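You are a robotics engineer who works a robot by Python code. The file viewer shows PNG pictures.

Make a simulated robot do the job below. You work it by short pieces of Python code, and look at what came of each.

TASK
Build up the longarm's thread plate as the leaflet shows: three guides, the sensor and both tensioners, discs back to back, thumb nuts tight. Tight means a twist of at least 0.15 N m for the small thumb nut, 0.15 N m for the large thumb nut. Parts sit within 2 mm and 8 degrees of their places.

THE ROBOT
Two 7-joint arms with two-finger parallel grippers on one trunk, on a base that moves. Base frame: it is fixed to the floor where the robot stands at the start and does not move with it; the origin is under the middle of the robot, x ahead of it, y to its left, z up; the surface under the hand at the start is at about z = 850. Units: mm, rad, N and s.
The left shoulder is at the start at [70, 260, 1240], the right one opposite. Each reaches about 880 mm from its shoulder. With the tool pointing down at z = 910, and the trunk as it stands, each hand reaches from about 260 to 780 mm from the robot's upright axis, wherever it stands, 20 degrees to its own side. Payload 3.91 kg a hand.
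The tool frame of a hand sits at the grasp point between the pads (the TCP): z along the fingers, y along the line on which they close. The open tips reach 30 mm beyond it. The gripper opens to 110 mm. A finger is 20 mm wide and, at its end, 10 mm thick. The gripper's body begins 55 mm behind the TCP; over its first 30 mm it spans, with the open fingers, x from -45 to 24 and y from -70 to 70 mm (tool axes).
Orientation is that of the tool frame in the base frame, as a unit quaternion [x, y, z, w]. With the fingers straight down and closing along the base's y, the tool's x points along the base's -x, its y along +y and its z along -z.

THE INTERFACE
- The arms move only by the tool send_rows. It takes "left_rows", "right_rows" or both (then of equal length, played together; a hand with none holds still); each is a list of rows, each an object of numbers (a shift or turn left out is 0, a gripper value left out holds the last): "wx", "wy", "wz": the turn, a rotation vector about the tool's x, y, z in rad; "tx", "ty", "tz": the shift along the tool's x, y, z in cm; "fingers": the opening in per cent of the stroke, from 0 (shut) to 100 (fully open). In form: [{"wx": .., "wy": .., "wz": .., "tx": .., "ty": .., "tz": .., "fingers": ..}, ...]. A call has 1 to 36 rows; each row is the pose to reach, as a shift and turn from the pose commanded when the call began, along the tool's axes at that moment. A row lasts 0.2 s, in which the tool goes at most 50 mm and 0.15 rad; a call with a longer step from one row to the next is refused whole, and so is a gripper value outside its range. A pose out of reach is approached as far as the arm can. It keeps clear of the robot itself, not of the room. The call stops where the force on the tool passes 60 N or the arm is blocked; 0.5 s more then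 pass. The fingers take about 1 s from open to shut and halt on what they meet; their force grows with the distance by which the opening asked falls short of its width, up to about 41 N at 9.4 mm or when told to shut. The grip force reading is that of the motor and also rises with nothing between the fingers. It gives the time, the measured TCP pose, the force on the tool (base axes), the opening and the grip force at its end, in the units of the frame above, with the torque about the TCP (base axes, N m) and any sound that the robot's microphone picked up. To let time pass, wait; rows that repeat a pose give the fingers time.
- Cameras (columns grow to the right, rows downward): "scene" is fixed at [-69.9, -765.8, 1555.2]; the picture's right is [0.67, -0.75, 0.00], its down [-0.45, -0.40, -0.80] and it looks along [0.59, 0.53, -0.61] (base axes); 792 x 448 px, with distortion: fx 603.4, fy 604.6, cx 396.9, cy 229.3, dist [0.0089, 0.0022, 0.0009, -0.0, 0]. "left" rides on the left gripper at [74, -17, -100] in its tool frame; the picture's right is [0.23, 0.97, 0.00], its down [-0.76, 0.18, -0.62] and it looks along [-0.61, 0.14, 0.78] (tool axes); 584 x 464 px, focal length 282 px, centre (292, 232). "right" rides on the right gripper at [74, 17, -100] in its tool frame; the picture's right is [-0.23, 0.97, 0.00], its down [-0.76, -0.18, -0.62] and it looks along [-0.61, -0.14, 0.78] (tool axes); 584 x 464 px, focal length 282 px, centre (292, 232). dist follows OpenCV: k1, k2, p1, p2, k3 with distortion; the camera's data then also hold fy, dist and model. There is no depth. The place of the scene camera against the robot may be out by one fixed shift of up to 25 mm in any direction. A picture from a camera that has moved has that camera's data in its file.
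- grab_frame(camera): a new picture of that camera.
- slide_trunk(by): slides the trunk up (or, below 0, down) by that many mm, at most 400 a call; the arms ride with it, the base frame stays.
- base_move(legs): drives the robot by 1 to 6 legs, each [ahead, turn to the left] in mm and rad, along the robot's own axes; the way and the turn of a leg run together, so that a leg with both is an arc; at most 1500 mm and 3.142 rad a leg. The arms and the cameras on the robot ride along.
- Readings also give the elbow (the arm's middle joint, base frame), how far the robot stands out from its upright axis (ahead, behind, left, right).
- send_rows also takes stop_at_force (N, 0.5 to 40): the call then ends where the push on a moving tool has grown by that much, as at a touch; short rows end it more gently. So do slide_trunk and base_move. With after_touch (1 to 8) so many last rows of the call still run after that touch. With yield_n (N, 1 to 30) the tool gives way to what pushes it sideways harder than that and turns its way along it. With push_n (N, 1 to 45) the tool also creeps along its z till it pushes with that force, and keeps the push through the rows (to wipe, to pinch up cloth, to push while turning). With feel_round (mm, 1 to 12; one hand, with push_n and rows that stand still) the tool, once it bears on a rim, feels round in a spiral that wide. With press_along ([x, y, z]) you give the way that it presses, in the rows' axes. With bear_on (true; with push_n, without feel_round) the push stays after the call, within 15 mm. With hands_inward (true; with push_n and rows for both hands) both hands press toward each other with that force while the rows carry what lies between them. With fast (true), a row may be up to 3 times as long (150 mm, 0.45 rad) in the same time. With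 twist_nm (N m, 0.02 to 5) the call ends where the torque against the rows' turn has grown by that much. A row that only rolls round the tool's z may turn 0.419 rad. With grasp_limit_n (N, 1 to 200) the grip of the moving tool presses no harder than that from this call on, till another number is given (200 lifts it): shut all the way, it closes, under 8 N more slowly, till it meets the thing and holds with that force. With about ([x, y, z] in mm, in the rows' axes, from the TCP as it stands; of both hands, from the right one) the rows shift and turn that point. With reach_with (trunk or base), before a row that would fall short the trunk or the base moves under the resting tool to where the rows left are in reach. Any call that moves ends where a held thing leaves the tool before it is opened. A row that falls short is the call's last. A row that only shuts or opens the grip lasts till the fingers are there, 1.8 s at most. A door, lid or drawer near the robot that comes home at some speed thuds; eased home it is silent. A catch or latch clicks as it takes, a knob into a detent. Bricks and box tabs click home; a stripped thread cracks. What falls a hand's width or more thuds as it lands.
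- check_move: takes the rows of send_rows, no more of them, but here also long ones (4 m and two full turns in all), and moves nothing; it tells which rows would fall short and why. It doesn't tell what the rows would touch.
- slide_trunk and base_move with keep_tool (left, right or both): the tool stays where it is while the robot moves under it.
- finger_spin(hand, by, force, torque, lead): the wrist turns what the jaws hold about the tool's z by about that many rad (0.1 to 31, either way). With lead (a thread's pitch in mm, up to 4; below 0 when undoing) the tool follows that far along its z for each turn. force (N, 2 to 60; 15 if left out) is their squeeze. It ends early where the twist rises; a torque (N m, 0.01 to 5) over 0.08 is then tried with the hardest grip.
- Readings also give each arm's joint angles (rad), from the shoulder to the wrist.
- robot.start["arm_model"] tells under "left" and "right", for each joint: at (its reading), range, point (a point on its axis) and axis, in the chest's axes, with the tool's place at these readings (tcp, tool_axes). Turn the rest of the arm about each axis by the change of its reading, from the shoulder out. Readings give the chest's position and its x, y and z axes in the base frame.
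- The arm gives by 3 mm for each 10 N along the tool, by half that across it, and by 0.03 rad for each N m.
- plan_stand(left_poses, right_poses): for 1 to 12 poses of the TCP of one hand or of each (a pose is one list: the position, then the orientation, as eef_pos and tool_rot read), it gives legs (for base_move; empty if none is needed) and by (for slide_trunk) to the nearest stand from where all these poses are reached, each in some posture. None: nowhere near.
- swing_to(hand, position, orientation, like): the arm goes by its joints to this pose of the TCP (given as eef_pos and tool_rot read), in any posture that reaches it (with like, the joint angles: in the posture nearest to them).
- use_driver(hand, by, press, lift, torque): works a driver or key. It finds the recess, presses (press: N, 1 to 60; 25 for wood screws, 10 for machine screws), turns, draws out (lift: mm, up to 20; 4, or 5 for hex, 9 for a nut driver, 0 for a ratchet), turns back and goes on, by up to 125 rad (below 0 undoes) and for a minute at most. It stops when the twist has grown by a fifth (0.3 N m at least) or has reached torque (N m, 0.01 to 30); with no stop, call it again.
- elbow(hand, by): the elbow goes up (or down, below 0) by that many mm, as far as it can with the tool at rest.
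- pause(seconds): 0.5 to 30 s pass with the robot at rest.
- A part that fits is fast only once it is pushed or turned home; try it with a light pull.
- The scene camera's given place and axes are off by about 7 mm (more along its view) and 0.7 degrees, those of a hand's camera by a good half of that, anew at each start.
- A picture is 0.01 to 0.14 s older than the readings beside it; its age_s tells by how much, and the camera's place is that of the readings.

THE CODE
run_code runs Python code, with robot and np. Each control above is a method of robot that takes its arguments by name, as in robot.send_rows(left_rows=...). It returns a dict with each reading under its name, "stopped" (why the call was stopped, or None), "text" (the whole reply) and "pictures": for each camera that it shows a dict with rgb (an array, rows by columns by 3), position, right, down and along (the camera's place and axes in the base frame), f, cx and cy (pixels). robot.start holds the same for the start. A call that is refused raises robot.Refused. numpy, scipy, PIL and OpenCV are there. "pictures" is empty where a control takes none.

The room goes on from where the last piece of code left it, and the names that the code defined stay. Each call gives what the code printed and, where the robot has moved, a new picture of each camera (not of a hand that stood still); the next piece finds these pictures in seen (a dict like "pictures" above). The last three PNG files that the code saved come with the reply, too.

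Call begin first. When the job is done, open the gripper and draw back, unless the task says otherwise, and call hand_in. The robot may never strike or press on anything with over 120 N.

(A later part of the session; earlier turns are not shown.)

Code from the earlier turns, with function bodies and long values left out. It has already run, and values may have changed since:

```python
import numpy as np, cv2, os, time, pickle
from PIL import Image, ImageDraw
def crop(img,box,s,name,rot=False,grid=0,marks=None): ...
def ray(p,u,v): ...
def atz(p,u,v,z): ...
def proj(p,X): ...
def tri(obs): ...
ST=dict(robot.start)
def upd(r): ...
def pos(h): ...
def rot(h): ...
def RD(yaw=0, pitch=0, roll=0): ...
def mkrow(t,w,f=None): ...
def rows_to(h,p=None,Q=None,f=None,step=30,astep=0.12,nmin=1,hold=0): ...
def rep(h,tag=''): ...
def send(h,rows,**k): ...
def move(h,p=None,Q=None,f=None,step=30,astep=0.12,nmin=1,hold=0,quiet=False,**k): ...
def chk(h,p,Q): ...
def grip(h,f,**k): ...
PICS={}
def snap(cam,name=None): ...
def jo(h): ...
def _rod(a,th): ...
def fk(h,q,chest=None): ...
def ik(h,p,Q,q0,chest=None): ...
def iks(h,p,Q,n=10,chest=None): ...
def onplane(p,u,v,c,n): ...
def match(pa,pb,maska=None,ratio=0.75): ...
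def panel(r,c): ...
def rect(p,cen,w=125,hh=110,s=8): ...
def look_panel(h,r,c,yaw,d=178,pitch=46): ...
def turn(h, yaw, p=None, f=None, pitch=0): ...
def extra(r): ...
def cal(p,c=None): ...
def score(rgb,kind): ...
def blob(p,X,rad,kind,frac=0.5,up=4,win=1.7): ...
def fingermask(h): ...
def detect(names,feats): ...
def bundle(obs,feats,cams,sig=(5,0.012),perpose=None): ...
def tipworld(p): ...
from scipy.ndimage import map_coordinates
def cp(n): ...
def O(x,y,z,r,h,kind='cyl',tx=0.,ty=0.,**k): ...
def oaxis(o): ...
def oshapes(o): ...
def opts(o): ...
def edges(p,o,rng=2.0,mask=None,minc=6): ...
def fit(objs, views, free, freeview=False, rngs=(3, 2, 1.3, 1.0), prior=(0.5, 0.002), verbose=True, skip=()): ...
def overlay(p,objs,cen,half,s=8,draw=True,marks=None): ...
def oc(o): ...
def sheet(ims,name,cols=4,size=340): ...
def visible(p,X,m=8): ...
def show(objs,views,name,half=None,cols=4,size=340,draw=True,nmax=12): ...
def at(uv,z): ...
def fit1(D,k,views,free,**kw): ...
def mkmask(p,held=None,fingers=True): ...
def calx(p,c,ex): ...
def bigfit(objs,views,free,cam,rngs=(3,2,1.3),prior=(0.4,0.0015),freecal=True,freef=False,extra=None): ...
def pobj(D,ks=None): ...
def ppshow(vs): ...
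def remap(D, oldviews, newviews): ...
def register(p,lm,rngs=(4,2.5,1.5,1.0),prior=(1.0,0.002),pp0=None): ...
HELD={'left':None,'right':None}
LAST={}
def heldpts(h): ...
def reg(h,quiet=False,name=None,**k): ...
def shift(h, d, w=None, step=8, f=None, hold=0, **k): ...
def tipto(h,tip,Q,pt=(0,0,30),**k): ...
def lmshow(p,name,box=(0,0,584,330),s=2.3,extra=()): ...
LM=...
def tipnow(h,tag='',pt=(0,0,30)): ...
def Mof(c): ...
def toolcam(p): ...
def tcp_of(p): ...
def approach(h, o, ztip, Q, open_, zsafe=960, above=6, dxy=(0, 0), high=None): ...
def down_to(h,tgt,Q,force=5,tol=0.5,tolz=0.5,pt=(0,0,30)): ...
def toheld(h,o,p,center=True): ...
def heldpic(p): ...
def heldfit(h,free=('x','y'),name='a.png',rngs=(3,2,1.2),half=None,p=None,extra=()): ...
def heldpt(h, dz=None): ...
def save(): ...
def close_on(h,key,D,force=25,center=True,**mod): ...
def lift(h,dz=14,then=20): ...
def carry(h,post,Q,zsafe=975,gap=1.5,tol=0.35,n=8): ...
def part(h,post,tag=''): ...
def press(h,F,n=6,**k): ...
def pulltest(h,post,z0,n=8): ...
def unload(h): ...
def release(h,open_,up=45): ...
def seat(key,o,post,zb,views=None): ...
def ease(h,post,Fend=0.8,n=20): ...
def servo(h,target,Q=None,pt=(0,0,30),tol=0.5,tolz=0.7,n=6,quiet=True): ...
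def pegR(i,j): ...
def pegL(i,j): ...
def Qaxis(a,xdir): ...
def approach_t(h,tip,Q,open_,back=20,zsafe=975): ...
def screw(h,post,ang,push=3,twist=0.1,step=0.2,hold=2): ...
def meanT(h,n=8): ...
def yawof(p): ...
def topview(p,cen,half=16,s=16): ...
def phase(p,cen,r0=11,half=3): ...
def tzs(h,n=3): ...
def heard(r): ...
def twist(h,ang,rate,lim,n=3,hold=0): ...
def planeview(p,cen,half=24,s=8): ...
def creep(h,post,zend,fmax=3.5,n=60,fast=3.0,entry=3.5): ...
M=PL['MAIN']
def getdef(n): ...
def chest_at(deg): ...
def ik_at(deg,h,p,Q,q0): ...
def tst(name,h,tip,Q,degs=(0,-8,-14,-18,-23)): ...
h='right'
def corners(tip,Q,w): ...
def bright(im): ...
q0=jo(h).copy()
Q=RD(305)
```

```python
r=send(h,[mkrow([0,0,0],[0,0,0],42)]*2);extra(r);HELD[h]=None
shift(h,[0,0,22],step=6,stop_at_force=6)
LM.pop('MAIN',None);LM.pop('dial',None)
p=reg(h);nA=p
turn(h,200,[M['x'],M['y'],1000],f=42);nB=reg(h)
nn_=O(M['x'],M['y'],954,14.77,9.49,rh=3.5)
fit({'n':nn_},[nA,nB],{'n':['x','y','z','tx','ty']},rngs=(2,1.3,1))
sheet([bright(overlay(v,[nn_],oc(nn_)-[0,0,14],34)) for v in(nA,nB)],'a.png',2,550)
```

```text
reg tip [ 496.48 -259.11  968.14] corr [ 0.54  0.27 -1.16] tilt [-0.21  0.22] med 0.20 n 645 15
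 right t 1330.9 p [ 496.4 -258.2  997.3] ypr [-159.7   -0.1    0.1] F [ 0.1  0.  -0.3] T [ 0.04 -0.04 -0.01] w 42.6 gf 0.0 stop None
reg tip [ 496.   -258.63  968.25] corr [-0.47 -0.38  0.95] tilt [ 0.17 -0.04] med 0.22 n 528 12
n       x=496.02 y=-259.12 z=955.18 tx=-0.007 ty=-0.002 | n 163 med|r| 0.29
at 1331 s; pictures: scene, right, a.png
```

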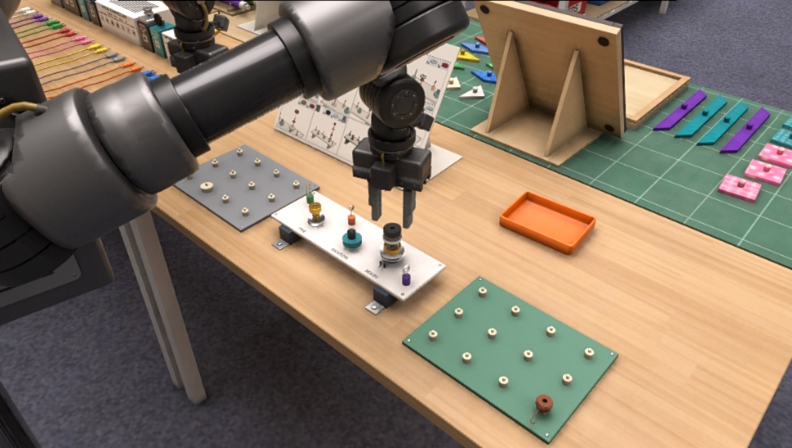

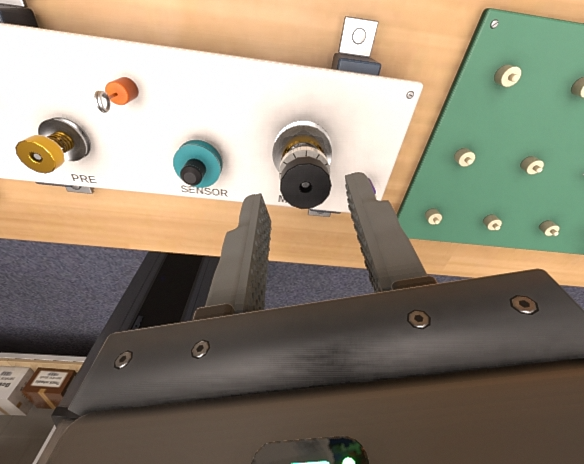

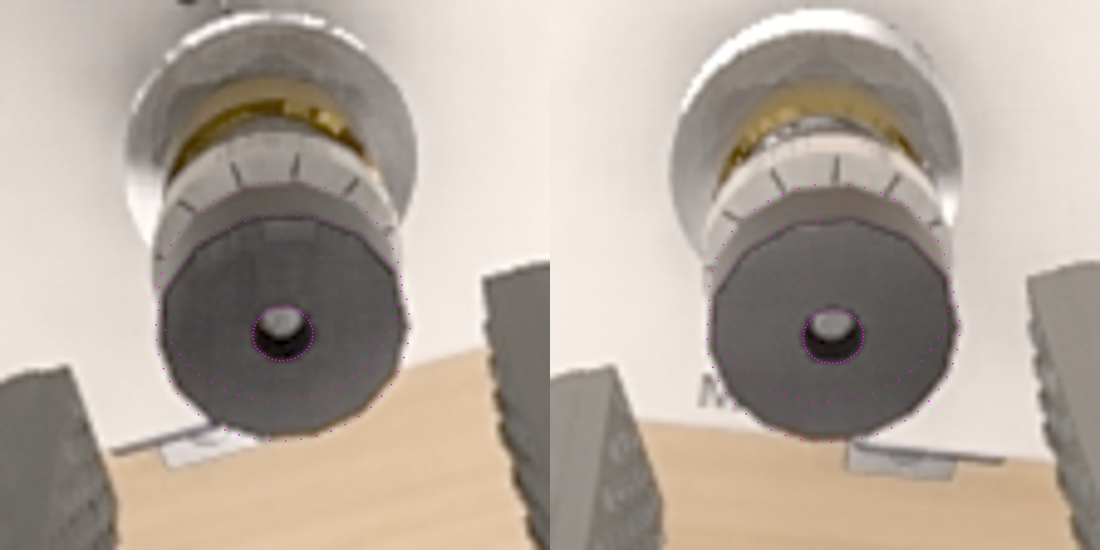

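```python
Q=RD(200)
p=down_to(h,[M['x'],M['y'],947.6],Q,tol=0.35)
if p is not None:
    r=upd(robot.finger_spin(hand=h,by=8,force=20,torque=0.22,lead=1.0));print(r['text'][:900])
    p=reg(h);print(jo(h))
```

```text
servo 4 err [0.63 0.74 0.39] ang [0.05 0.13 0.03] med 0.23 n 501 11
t: 1362.4
left_eef_pos: [474.6, 196.5, 1045.9]
left_tool_rot: [0.996, 0.09, -0.003, 0.001]
left_wrist_force: [0.0, -0.6, 0.7]
left_mean force: [-0.15, -0.23, 0.0]
left_wrist_torque: [0.01, -0.05, -0.02]
left_grip_width: 36.0
left_finger_force: 0.1
left_joint angles: [2.066, 0.777, -2.086, 2.262, -1.23, 0.176, 0.257]
left_elbow: [435.9, 417.9, 1384.7]
right_eef_pos: [496.7, -259.4, 974.8]
right_tool_rot: [0.774, -0.633, 0.003, 0.002]
right_wrist_force: [-0.4, 0.1, 0.0]
right_mean force: [-0.3, -0.17, 0.46]
right_wrist_torque: [-0.02, 0.02, 0.0]
right_grip_width: 44.2
right_finger_force: 0.1
right_joint angles: [1.606, 0.319, -1.698, 1.583, -1.459, 0.028, 0.84]
right_elbow: [349.3, -440.4, 1270.3]
trunk travel left (down, up): [-770.0, 170.0]
robot x, y, heading: [1.8, -1.7, -0.227]
stands out: [603.0, 284.0, 584.0, 417.0]
chest position: [-0.7, 0.9, 1258.1]
chest axes: [[0.9748, -0.2229, 
reg tip [ 496.43 -259.97  945.4 ] corr [-0.33 -0.37  0.6 ] tilt [ 0.1 -0.2] med 0.20 n 302 6
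[ 1.61  0.32 -1.7   1.58 -1.46  0.03  0.84]
at 1362 s; pictures: scene, right
```

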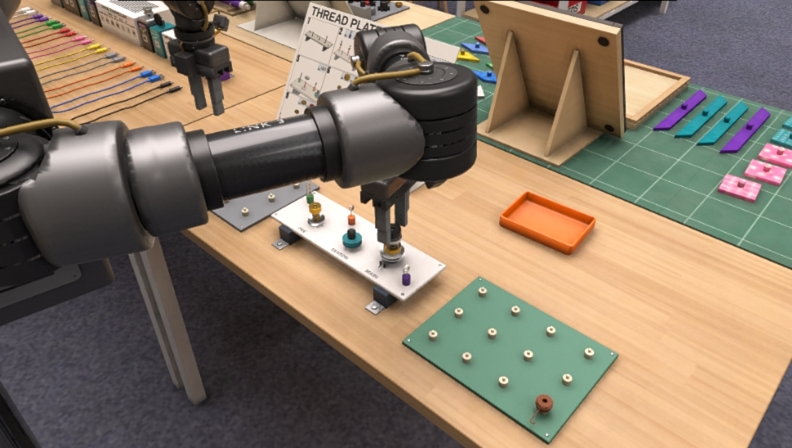

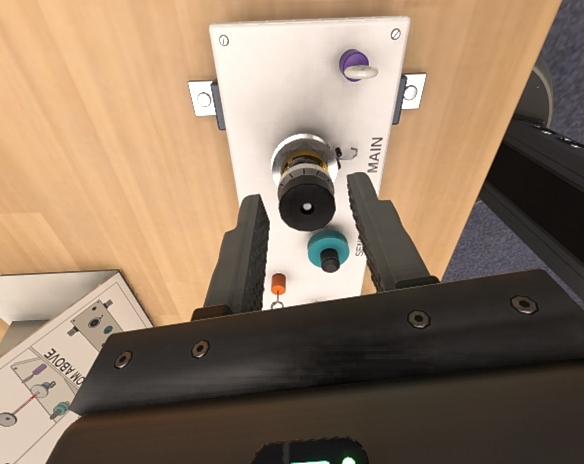

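```python
print(r['text'][900:]);print(r['stopped'])
def nutz(views,z0):
    o=O(M['x'],M['y'],z0,14.77,9.49,rh=3.5);fit({'n':o},views,{'n':['x','y','z'] if len(views)>1 else ['z']},rngs=(2,1.3,1));return o
nC=p
turn(h,200,pos(h),f=42);nD=reg(h)
o=nutz([nC,nD],953.8)
sheet([bright(overlay(v,[o],oc(o)-[0,0,14],34,draw=False)) for v in(nC,nD)],'a.png',2,550)
```

```text
-0.0002], [0.2229, 0.9748, -0.0001], [0.0002, 0.0001, 1.0]]
fingers rolled: 7.994
strokes: 4
None
 right t 1366.0 p [ 496.8 -258.4  975.4] ypr [-160.     0.     0.2] F [ 0.8  0.5 -0.1] T [ 0.02 -0.01 -0.02] w 42.2 gf 0.1 stop None
reg tip [ 496.2  -259.31  946.21] corr [-0.62 -0.8   0.81] tilt [-0.06 -0.2 ] med 0.23 n 503 11
n       x=495.96 y=-259.22 z=953.63 | n 166 med|r| 0.25
at 1366 s; pictures: scene, right, a.png
```

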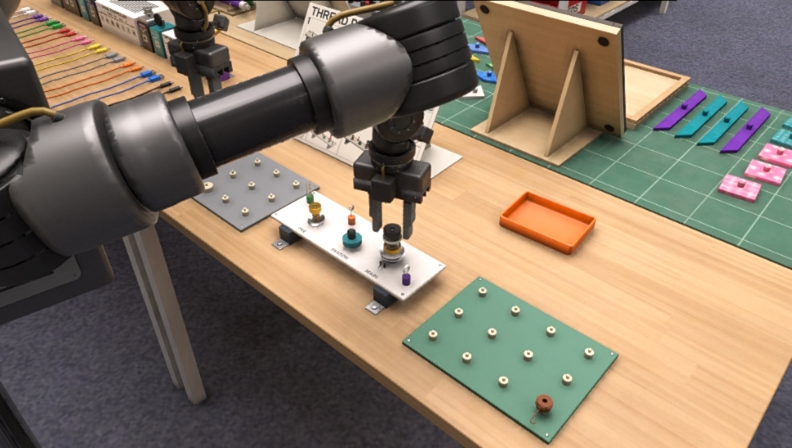

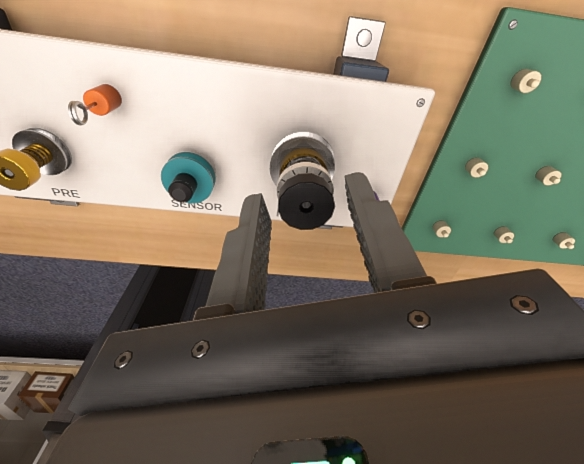

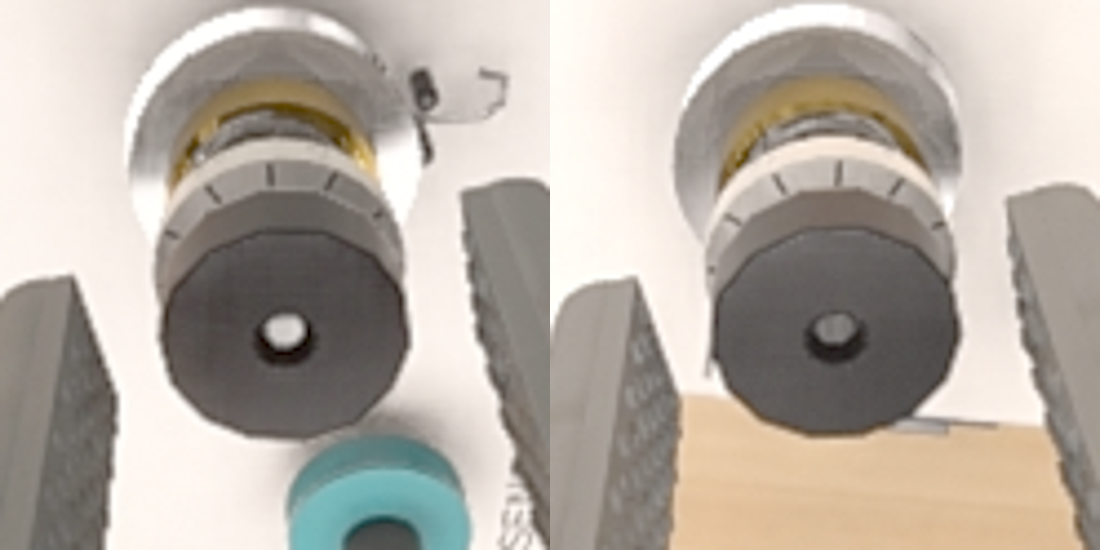

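```python
p=servo(h,[M['x'],M['y'],946.2],Q,tol=0.4,tolz=0.6,n=6)
r=upd(robot.finger_spin(hand=h,by=9,force=20,torque=0.22,lead=1.0));t=r['text'];print(t[t.index('chest axes'):]);print(r['stopped']);extra(r)
nC=reg(h)
turn(h,200,pos(h),f=42);nD=reg(h)
o=nutz([nC,nD],952.4)
sheet([bright(overlay(v,[o],oc(o)-[0,0,14],34,draw=False)) for v in(nC,nD)],'a.png',2,550)
```

```text
servo 0 err [-0.09  0.04 -0.02] ang [ 0.21 -0.06 -0.04] med 0.23 n 503 11
chest axes: [[0.9748, -0.2229, -0.0002], [0.2229, 0.9748, -0.0001], [0.0002, 0.0, 1.0]]
fingers rolled: 9.006
strokes: 4
None
  >> fingers rolled: 9.006 | strokes: 4
reg tip [ 496.07 -259.6   943.64] corr [-0.4  -0.73 -0.16] tilt [-0.08 -0.37] med 0.20 n 323 9
 right t 1398.9 p [ 496.1 -257.7  973.3] ypr [-160.1   -0.2    0.4] F [-0.7  0.6 -0.4] T [-0.03  0.01 -0.01] w 42.5 gf 0.3 stop None
reg tip [ 495.58 -258.81  944.02] corr [-0.67 -0.95  0.72] tilt [ 0.17 -0.16] med 0.23 n 506 11
n       x=496.11 y=-259.19 z=952.45 | n 159 med|r| 0.33
at 1399 s; pictures: scene, a.png
```

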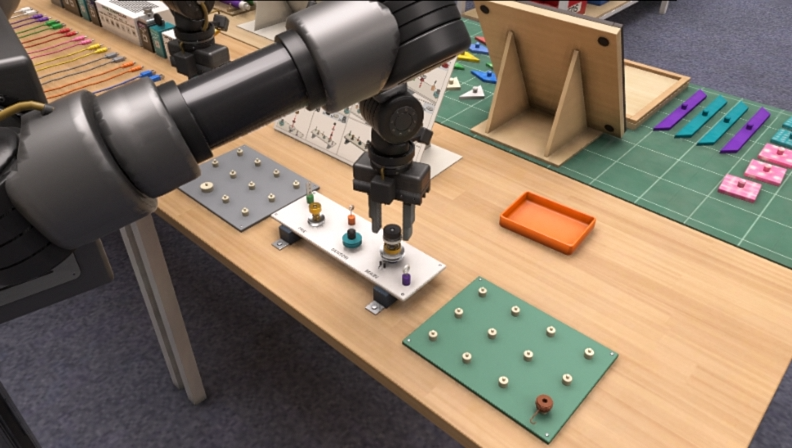

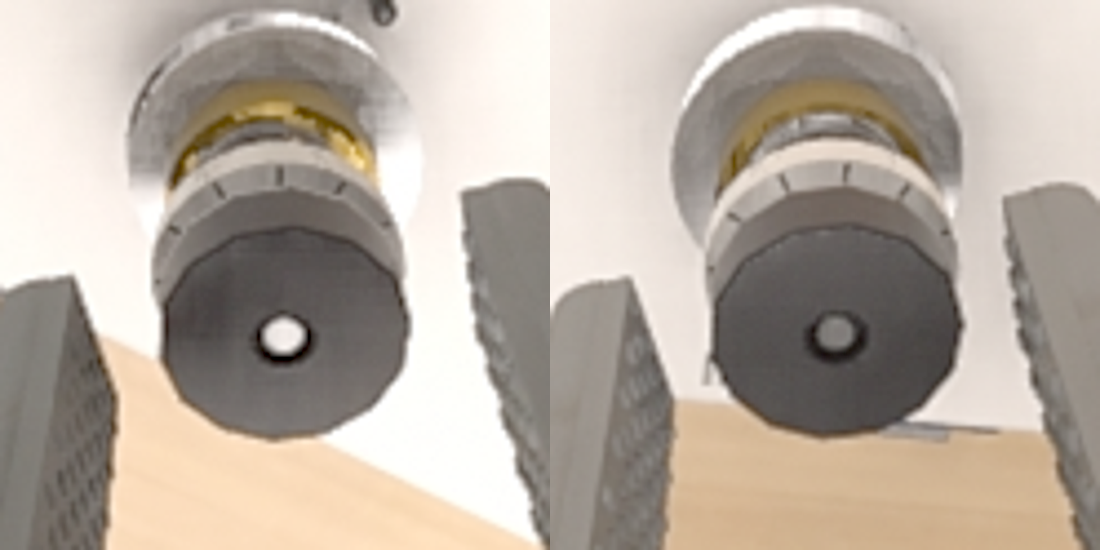

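```python
p=servo(h,[M['x'],M['y'],944.8],Q,tol=0.4,tolz=0.6,n=6)
r=upd(robot.finger_spin(hand=h,by=8,force=20,torque=0.22,lead=1.0));t=r['text'];print(t[t.index('chest axes'):]);print(r['stopped'])
nC=reg(h)
turn(h,200,pos(h),f=42);nD=reg(h)
o=nutz([nC,nD],952.0)
sheet([bright(overlay(v,[o],oc(o)-[0,0,14],40,draw=False)) for v in(nC,nD)],'a.png',2,550)
```

```text
servo 2 err [ 0.34 -0.14 -0.04] ang [0.12 0.2  0.35] med 0.23 n 508 11
chest axes: [[0.9748, -0.2229, -0.0002], [0.2229, 0.9748, -0.0001], [0.0002, 0.0, 1.0]]
fingers rolled: 3.543
strokes: 4
stopped: the twist at the wrist rose to the torque asked for
the twist at the wrist rose to the torque asked for
reg tip [ 496.2  -259.16  943.59] corr [ 0.33 -0.69  1.09] tilt [0.01 0.18] med 0.17 n 406 13
 right t 1426.7 p [ 496.9 -258.3  975.5] ypr [-160.2    0.2   -0. ] F [ 0.2 -0.1  0.2] T [-0.01 -0.02  0.  ] w 42.0 gf 0.0 stop None
reg tip [ 496.09 -258.9   944.8 ] corr [-0.69 -0.58 -0.7 ] tilt [-0.27 -0.07] med 0.21 n 505 11
n       x=495.69 y=-259.20 z=951.22 | n 150 med|r| 0.25
at 1427 s; pictures: scene, a.png
```

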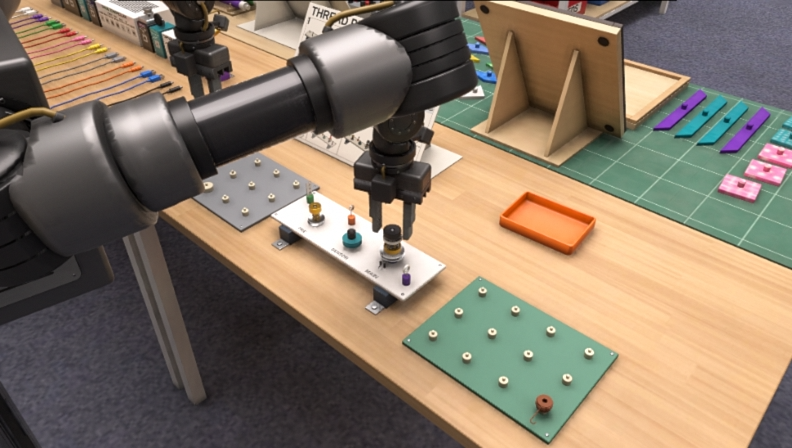

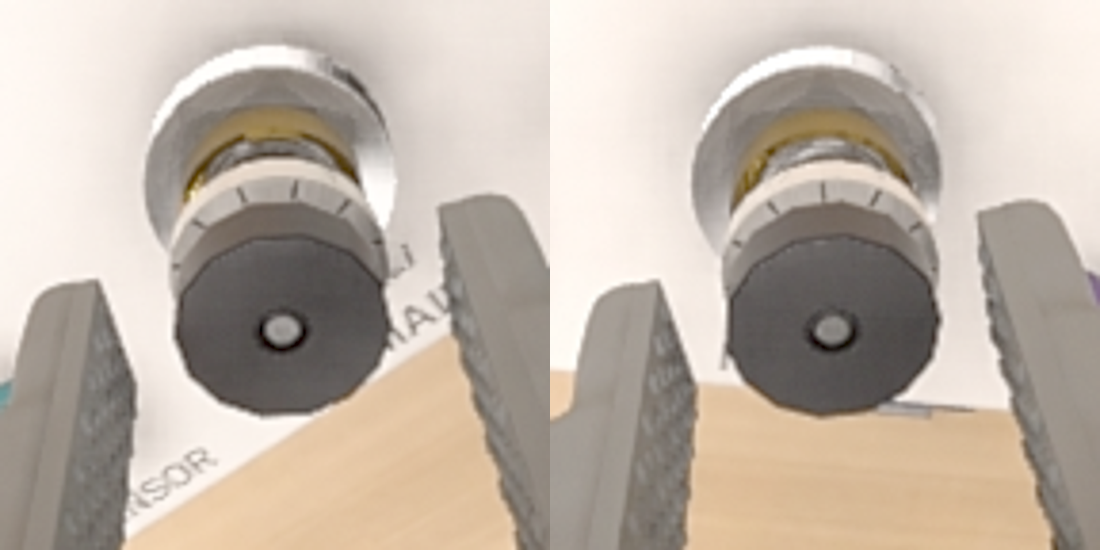

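```python
p=servo(h,[M['x'],M['y'],944.4],Q,tol=0.3,tolz=0.6,n=8)
r=send(h,[mkrow([0,0,0],[0,0,0],0)]*2,grasp_limit_n=35);rep(h,'closed');extra(r)
ANG=[0.]
pre=snap(h)
r=twist(h,0.4,0.02,0.2)
print(r['text'][r['text'].index('right_eef_pos'):][:330])
```

```text
servo 4 err [-0.15  0.05 -0.4 ] ang [-0.01 -0.2   0.29] med 0.23 n 508 11
closed right t 1429.8 p [ 496.2 -258.   973.6] ypr [-160.3    0.2   -0. ] F [-1.   0.6  1.8] T [-0.02 -0.08 -0.01] w 27.0 gf 31.9 stop None
ask 0.400 rate 0.020 lim 0.20 T0 -0.01 -> stopped in row 8  turn 0.1284 sum 0.128 T [-0.01 -0.01 -0.06 -0.03] Fz 0.4 []
right_eef_pos: [496.1, -258.0, 973.5]
right_tool_rot: [0.994, 0.107, 0.001, 0.0]
right_wrist_force: [-0.5, 0.3, 0.2]
right_wrist_torque: [0.01, 0.0, -0.01]
right_grip_width: 26.9
right_finger_force: 30.8
right_joint angles: [1.789, 0.274, -2.032, 1.641, -1.155, 0.182, -0.654]
right_elbow: [349.8, -422.5, 1329.1]
right joints all
at 1434 s; pictures: scene, right
```

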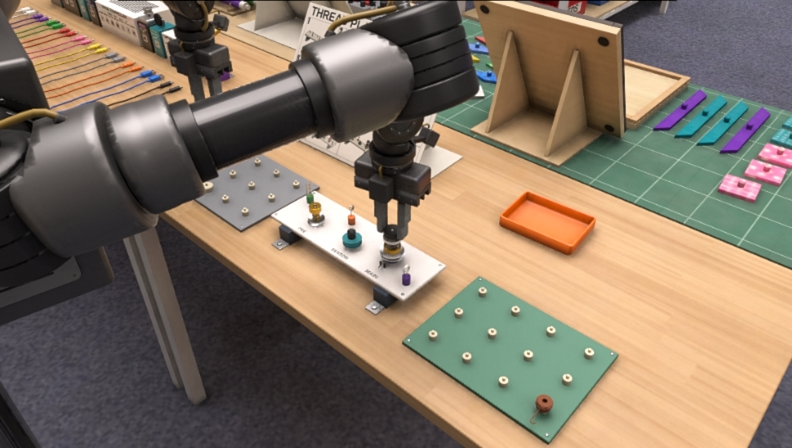

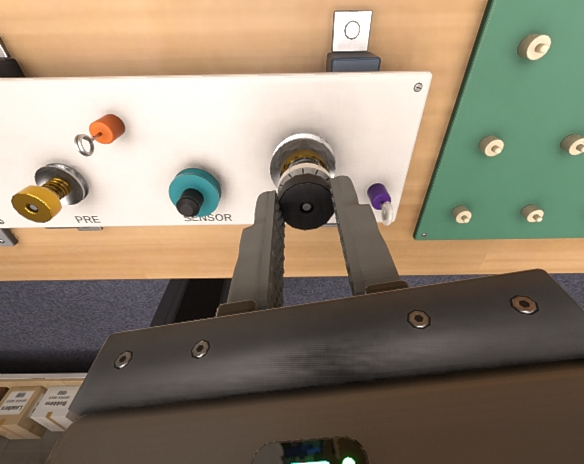

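```python
print(r['stopped'])
def topface(vv,z,half=20,n=500):
    v=cp(vv);g=np.linspace(-half,half,n);A,B=np.meshgrid(g,-g)
    X=np.stack([M['x']+B,M['y']-A,np.full_like(A,z)],-1)
    uv=proj(v,X.reshape(-1,3))
    im=np.stack([map_coordinates(v['rgb'][...,c].astype(float),[uv[:,1],uv[:,0]],order=3) for c in range(3)],-1).reshape(n,n,3)
    return Image.fromarray((255*(np.clip(im,0,255)/255)**0.55).astype(np.uint8))
post_=reg(h)
sheet([topface(v,951.6,26) for v in(nD,post_)],'a.png',2,560)
```

```text
stopped in row 8 (right hand): the torque grew by the amount asked; the commanded pose is now the measured one
reg tip [ 496.49 -259.05  944.58] corr [ 0.33 -1.05  1.08] tilt [0.11 0.05] med 0.23 n 528 11
at 1434 s; pictures: a.png
```

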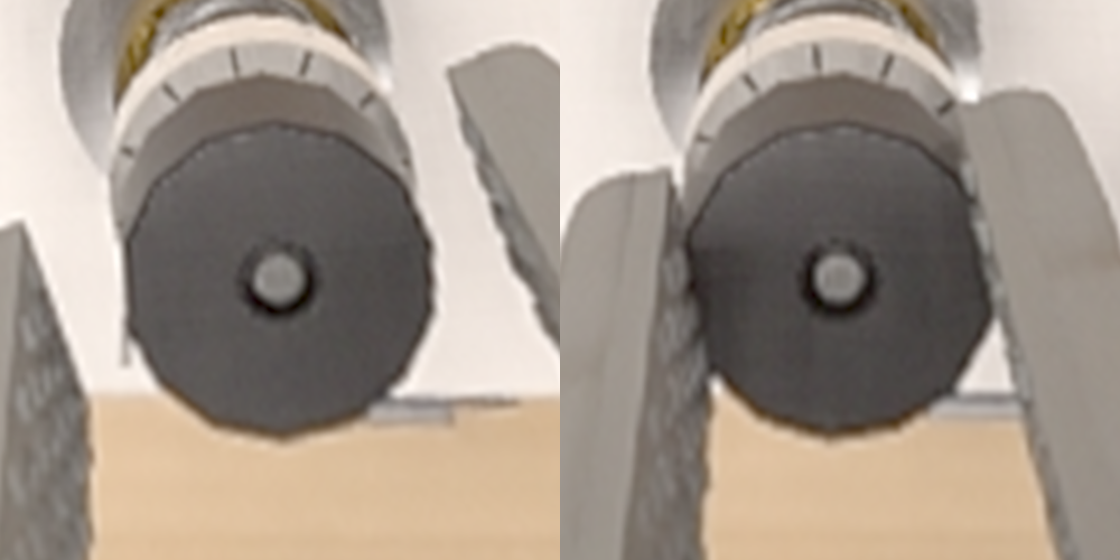

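```python
r=twist(h,0.6,0.03,0.25);print(r['stopped']);extra(r)
post2=reg(h)
sheet([topface(v,951.6,26) for v in(post_,post2)],'a.png',2,560)
```

```text
ask 0.600 rate 0.030 lim 0.25 T0 -0.03 -> stopped in row 6  turn 0.1246 sum 0.253 T [-0.06 -0.03 -0.01  0.03] Fz 0.3 []
stopped in row 6 (right hand): the torque grew by the amount asked; the commanded pose is now the measured one
  >> stopped in row 6 (right hand): the torque grew by the amount asked; the commanded pose is now the measured one
reg tip [ 496.5  -259.17  944.59] corr [ 0.3  -1.11  1.09] tilt [ 0.08 -0.03] med 0.22 n 520 12
at 1438 s; pictures: scene, right, a.png
```

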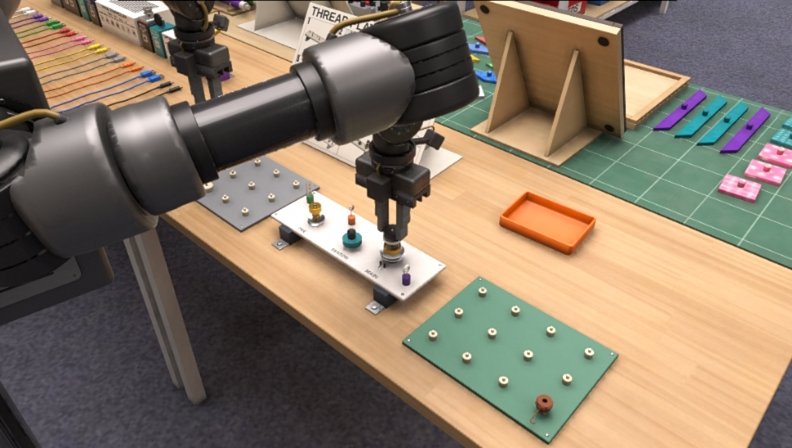

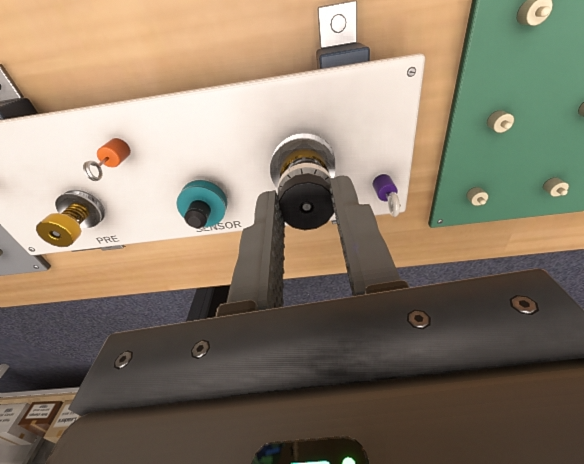

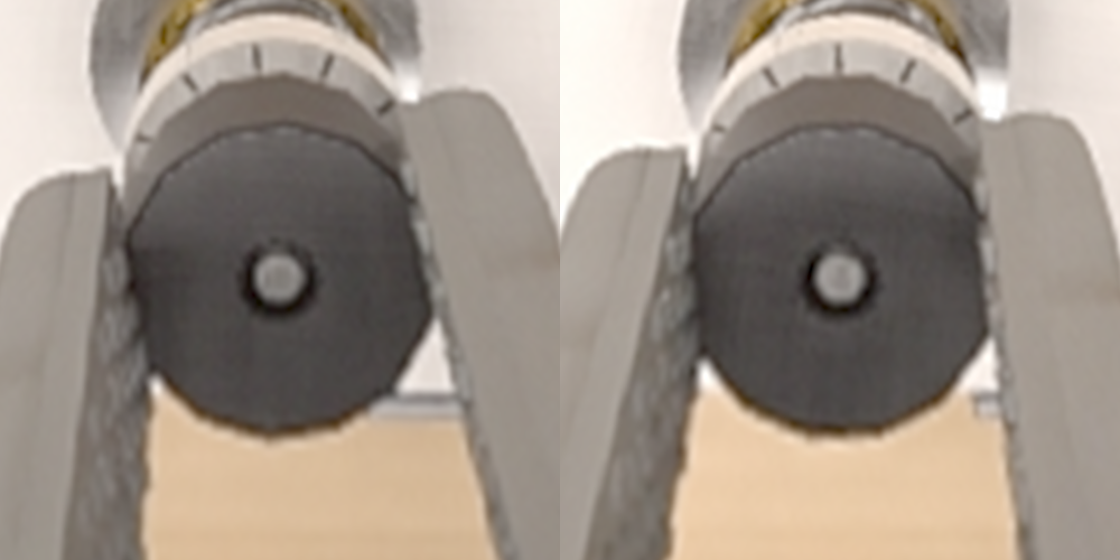

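```python
r=twist(h,0.25,0.008,0.2);print(r['stopped']);extra(r)
```

```text
ask 0.250 rate 0.008 lim 0.20 T0 0.03 -> ran turn 0.2457 sum 0.499 T [0.04 0.07 0.   0.08] Fz 0.3 []
None
at 1451 s; pictures: scene, right
```

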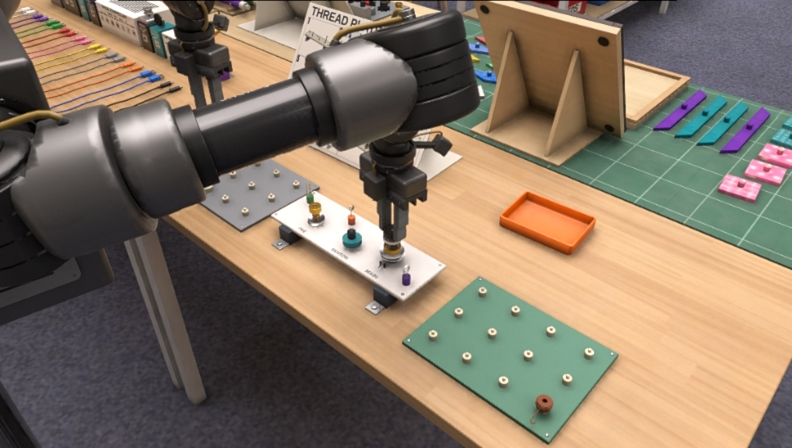

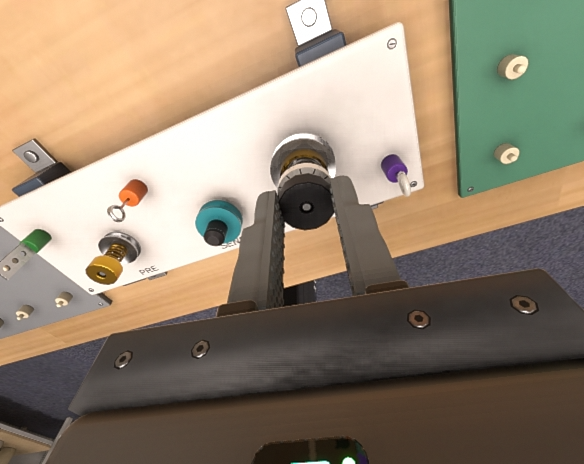

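```python
r=twist(h,0.18,0.06,0.34);print(r['stopped']);extra(r)
if not r['stopped']:
    r=twist(h,0.18,0.06,0.24);print(r['stopped']);extra(r)
```

```text
ask 0.180 rate 0.060 lim 0.34 T0 0.08 -> stopped in row 3  turn 0.1007 sum 0.599 T [-0.03 -0.01 -0.01  0.01] Fz 0.8 []
stopped in row 3 (right hand): the torque grew by the amount asked; the commanded pose is now the measured one
  >> stopped in row 3 (right hand): the torque grew by the amount asked; the commanded pose is now the measured one
at 1454 s; pictures: scene, right
```

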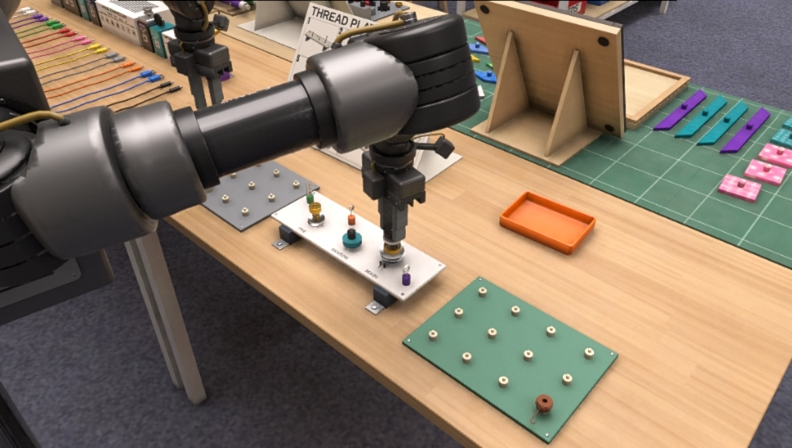

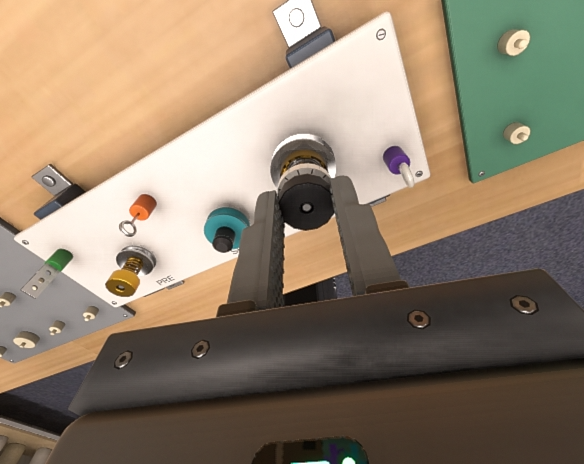

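```python
r=send(h,[mkrow([0,0,0],[0,0,0],46)]*2,grasp_limit_n=200);extra(r);HELD[h]=None
r=shift(h,[0,0,45],step=6,stop_at_force=6);extra(r)
save()
IV=[]
for yaw,pp in((180,(470,-250,1020)),(180,(470,-140,1020)),(180,(470,-380,1010)),(180,(560,-200,1020))):
    turn(h,yaw,pp,f=46);IV.append(reg(h))
Image.fromarray(IV[0]['rgb']).crop((0,20,584,300)).resize((1460,700),Image.BICUBIC).save('a.png')
Image.fromarray(IV[1]['rgb']).crop((0,20,584,300)).resize((1460,700),Image.BICUBIC).save('b.png')
Image.fromarray(IV[3]['rgb']).crop((0,60,584,340)).resize((1460,700),Image.BICUBIC).save('c.png')
```

```text
right t 1457.6 p [ 470.2 -250.6 1020.3] ypr [-179.8   -0.1    0. ] F [0.1 0.2 0.4] T [-0.02 -0.01 -0.01] w 46.0 gf 0.1 stop None
reg tip [ 469.64 -252.    990.3 ] corr [-0.62 -1.4  -0.  ] tilt [ 0.1  -0.16] med 0.21 n 595 14
 right t 1458.9 p [ 471.4 -138.2 1018.8] ypr [-179.9    0.     0.2] F [-0.1 -1.2  0.1] T [-0.03 -0.01  0.02] w 46.0 gf 0.0 stop None
reg tip [ 471.67 -138.92  989.17] corr [ 0.27 -0.6   0.37] tilt [-0.02 -0.27] med 0.26 n 655 15
 right t 1461.3 p [ 470.2 -383.4 1009.9] ypr [179.8   0.2  -0.3] F [ 0.6  0.  -0.5] T [0.02 0.07 0.  ] w 46.0 gf 0.2 stop None
reg tip [ 469.99 -384.88  979.79] corr [-0.09 -1.66 -0.11] tilt [-0.03  0.28] med 0.20 n 522 14
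 right t 1463.3 p [ 559.1 -199.4 1018.5] ypr [-179.8    0.     0.2] F [0.8 0.2 0.5] T [ 0.   -0.01 -0.01] w 46.0 gf 0.1 stop None
reg tip [ 558.59 -200.43  988.89] corr [-0.51 -0.91  0.39] tilt [-0.05 -0.23] med 0.22 n 659 20
at 1463 s; pictures: scene, right, a.png, b.png, c.png
```

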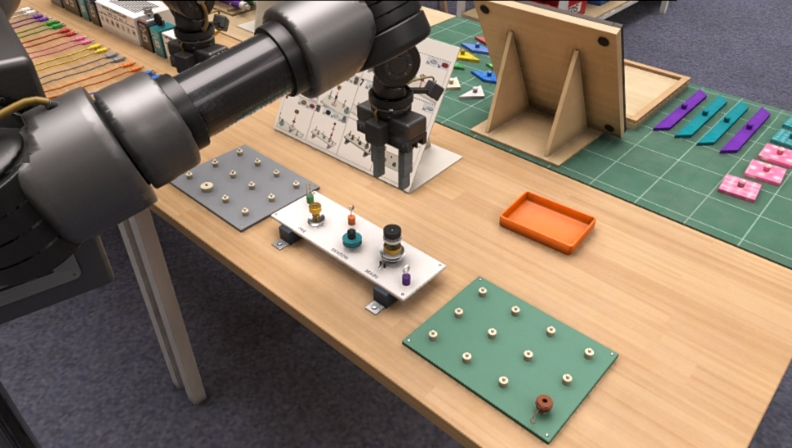

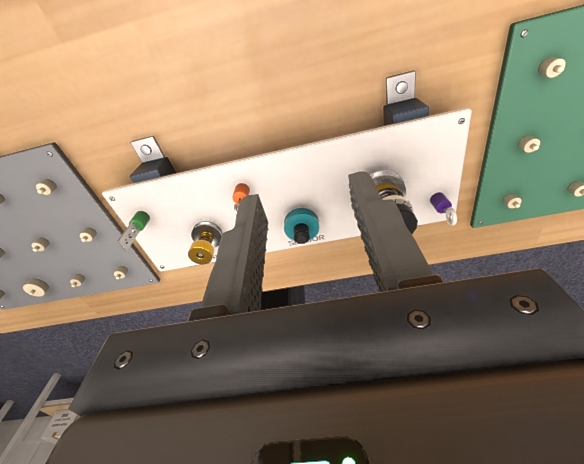

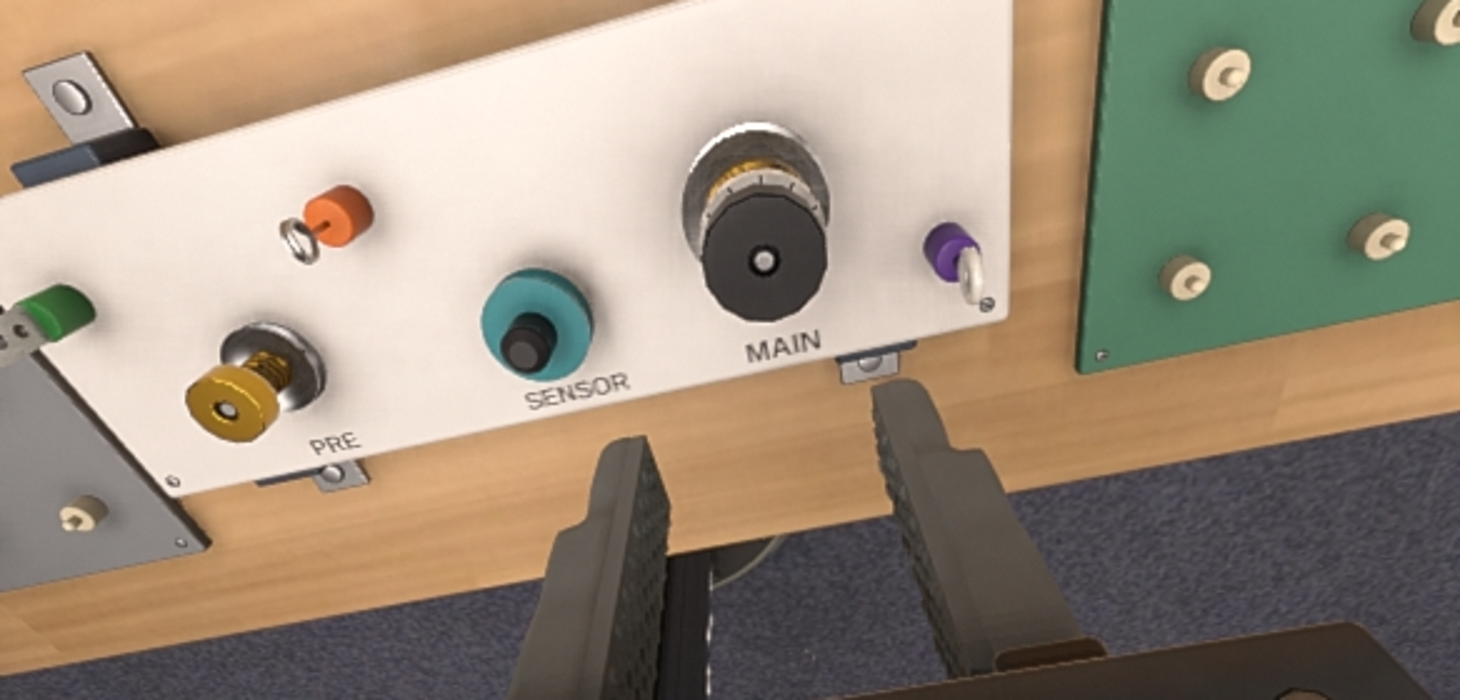

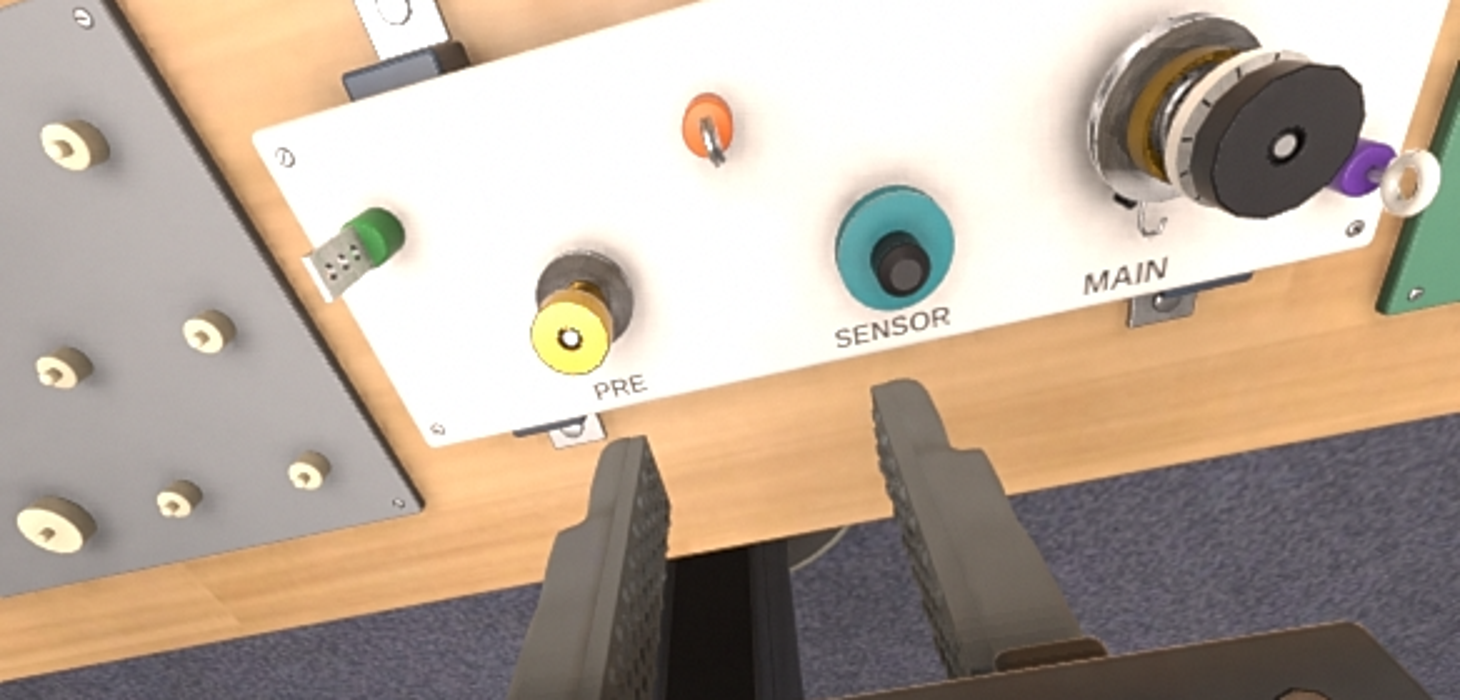

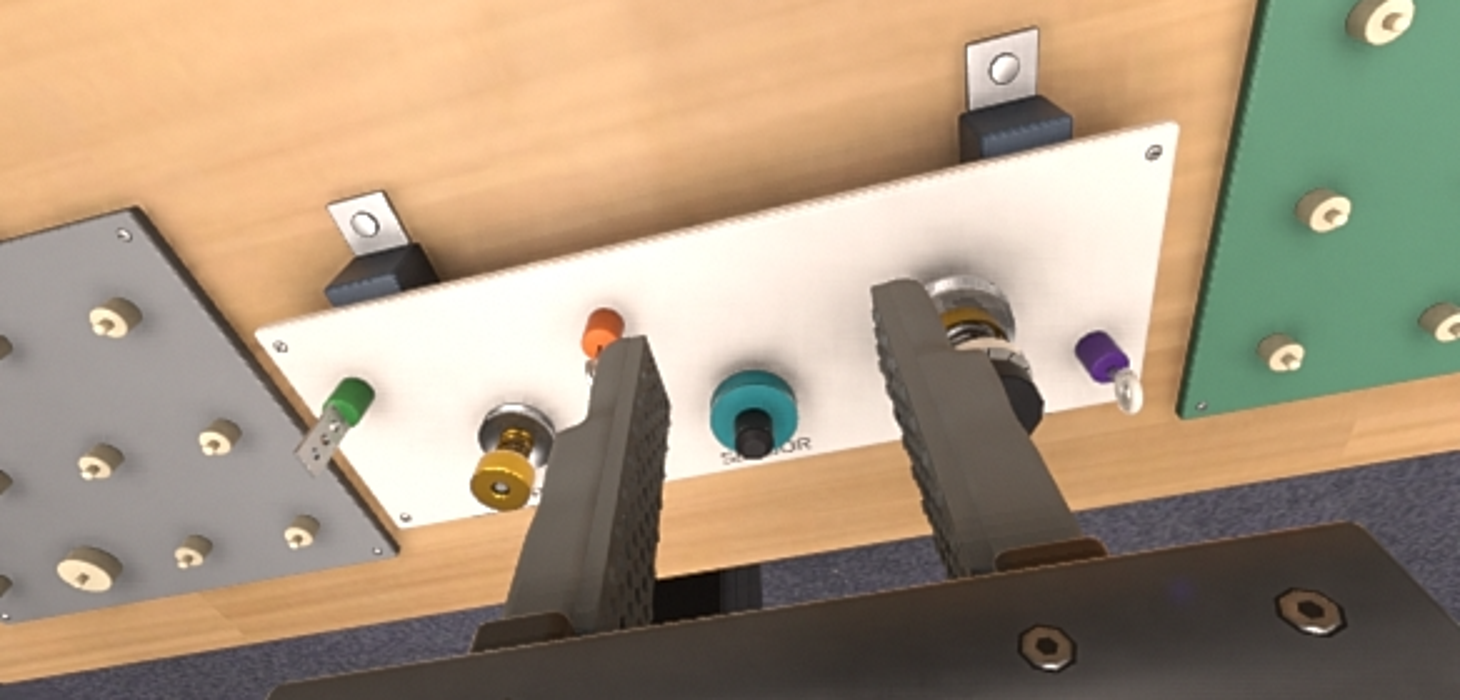

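```python
turn(h,180,[420,-400,1040],f=46)
turn(h,90,[440,-330,1030],f=46)
sv1=reg(h)
turn(h,40,[500,-260,1030],f=46)
sv2=reg(h)
def cropat(v,X,half,size=640):
    return overlay(v,[],X,half,draw=False).resize((size,size),Image.BICUBIC)
sheet([cropat(sv1,[M['x']-8,M['y'],915],50),cropat(sv2,[M['x']-8,M['y'],915],50)],'a.png',2,640)
a1=Image.fromarray(PICS['pan2_2']['rgb']).rotate(180).crop((150,280,560,464)).resize((1435,644),Image.BICUBIC);a1.save('b.png')
Image.fromarray(sv2['rgb']).crop((0,0,584,280)).resize((1460,700),Image.BICUBIC).save('c.png')
```

```text
right t 1465.7 p [ 417.1 -399.8 1040.3] ypr [179.7  -0.2  -0. ] F [-0.8  1.1  0.6] T [-0.03  0.02  0.04] w 46.0 gf 0.0 stop None
 right t 1468.5 p [ 441.  -332.7 1030.5] ypr [90.   0.2  0.2] F [-0.1 -0.4  0.5] T [ 0.    0.04 -0.01] w 46.0 gf 0.0 stop None
reg tip [ 439.89 -332.72 1000.45] corr [-1.03 -0.11 -0.05] tilt [-0.12  0.29] med 0.19 n 324 9
 right t 1470.4 p [ 499.4 -257.2 1029.8] ypr [40.2  0.3 -0.1] F [ 0.  -0.4 -0.5] T [0.   0.   0.03] w 46.0 gf 0.0 stop None
reg tip [ 499.3  -258.17 1000.07] corr [-0.27 -1.04  0.27] tilt [ 0.31 -0.  ] med 0.23 n 541 14
at 1470 s; pictures: scene, right, a.png, b.png, c.png
```

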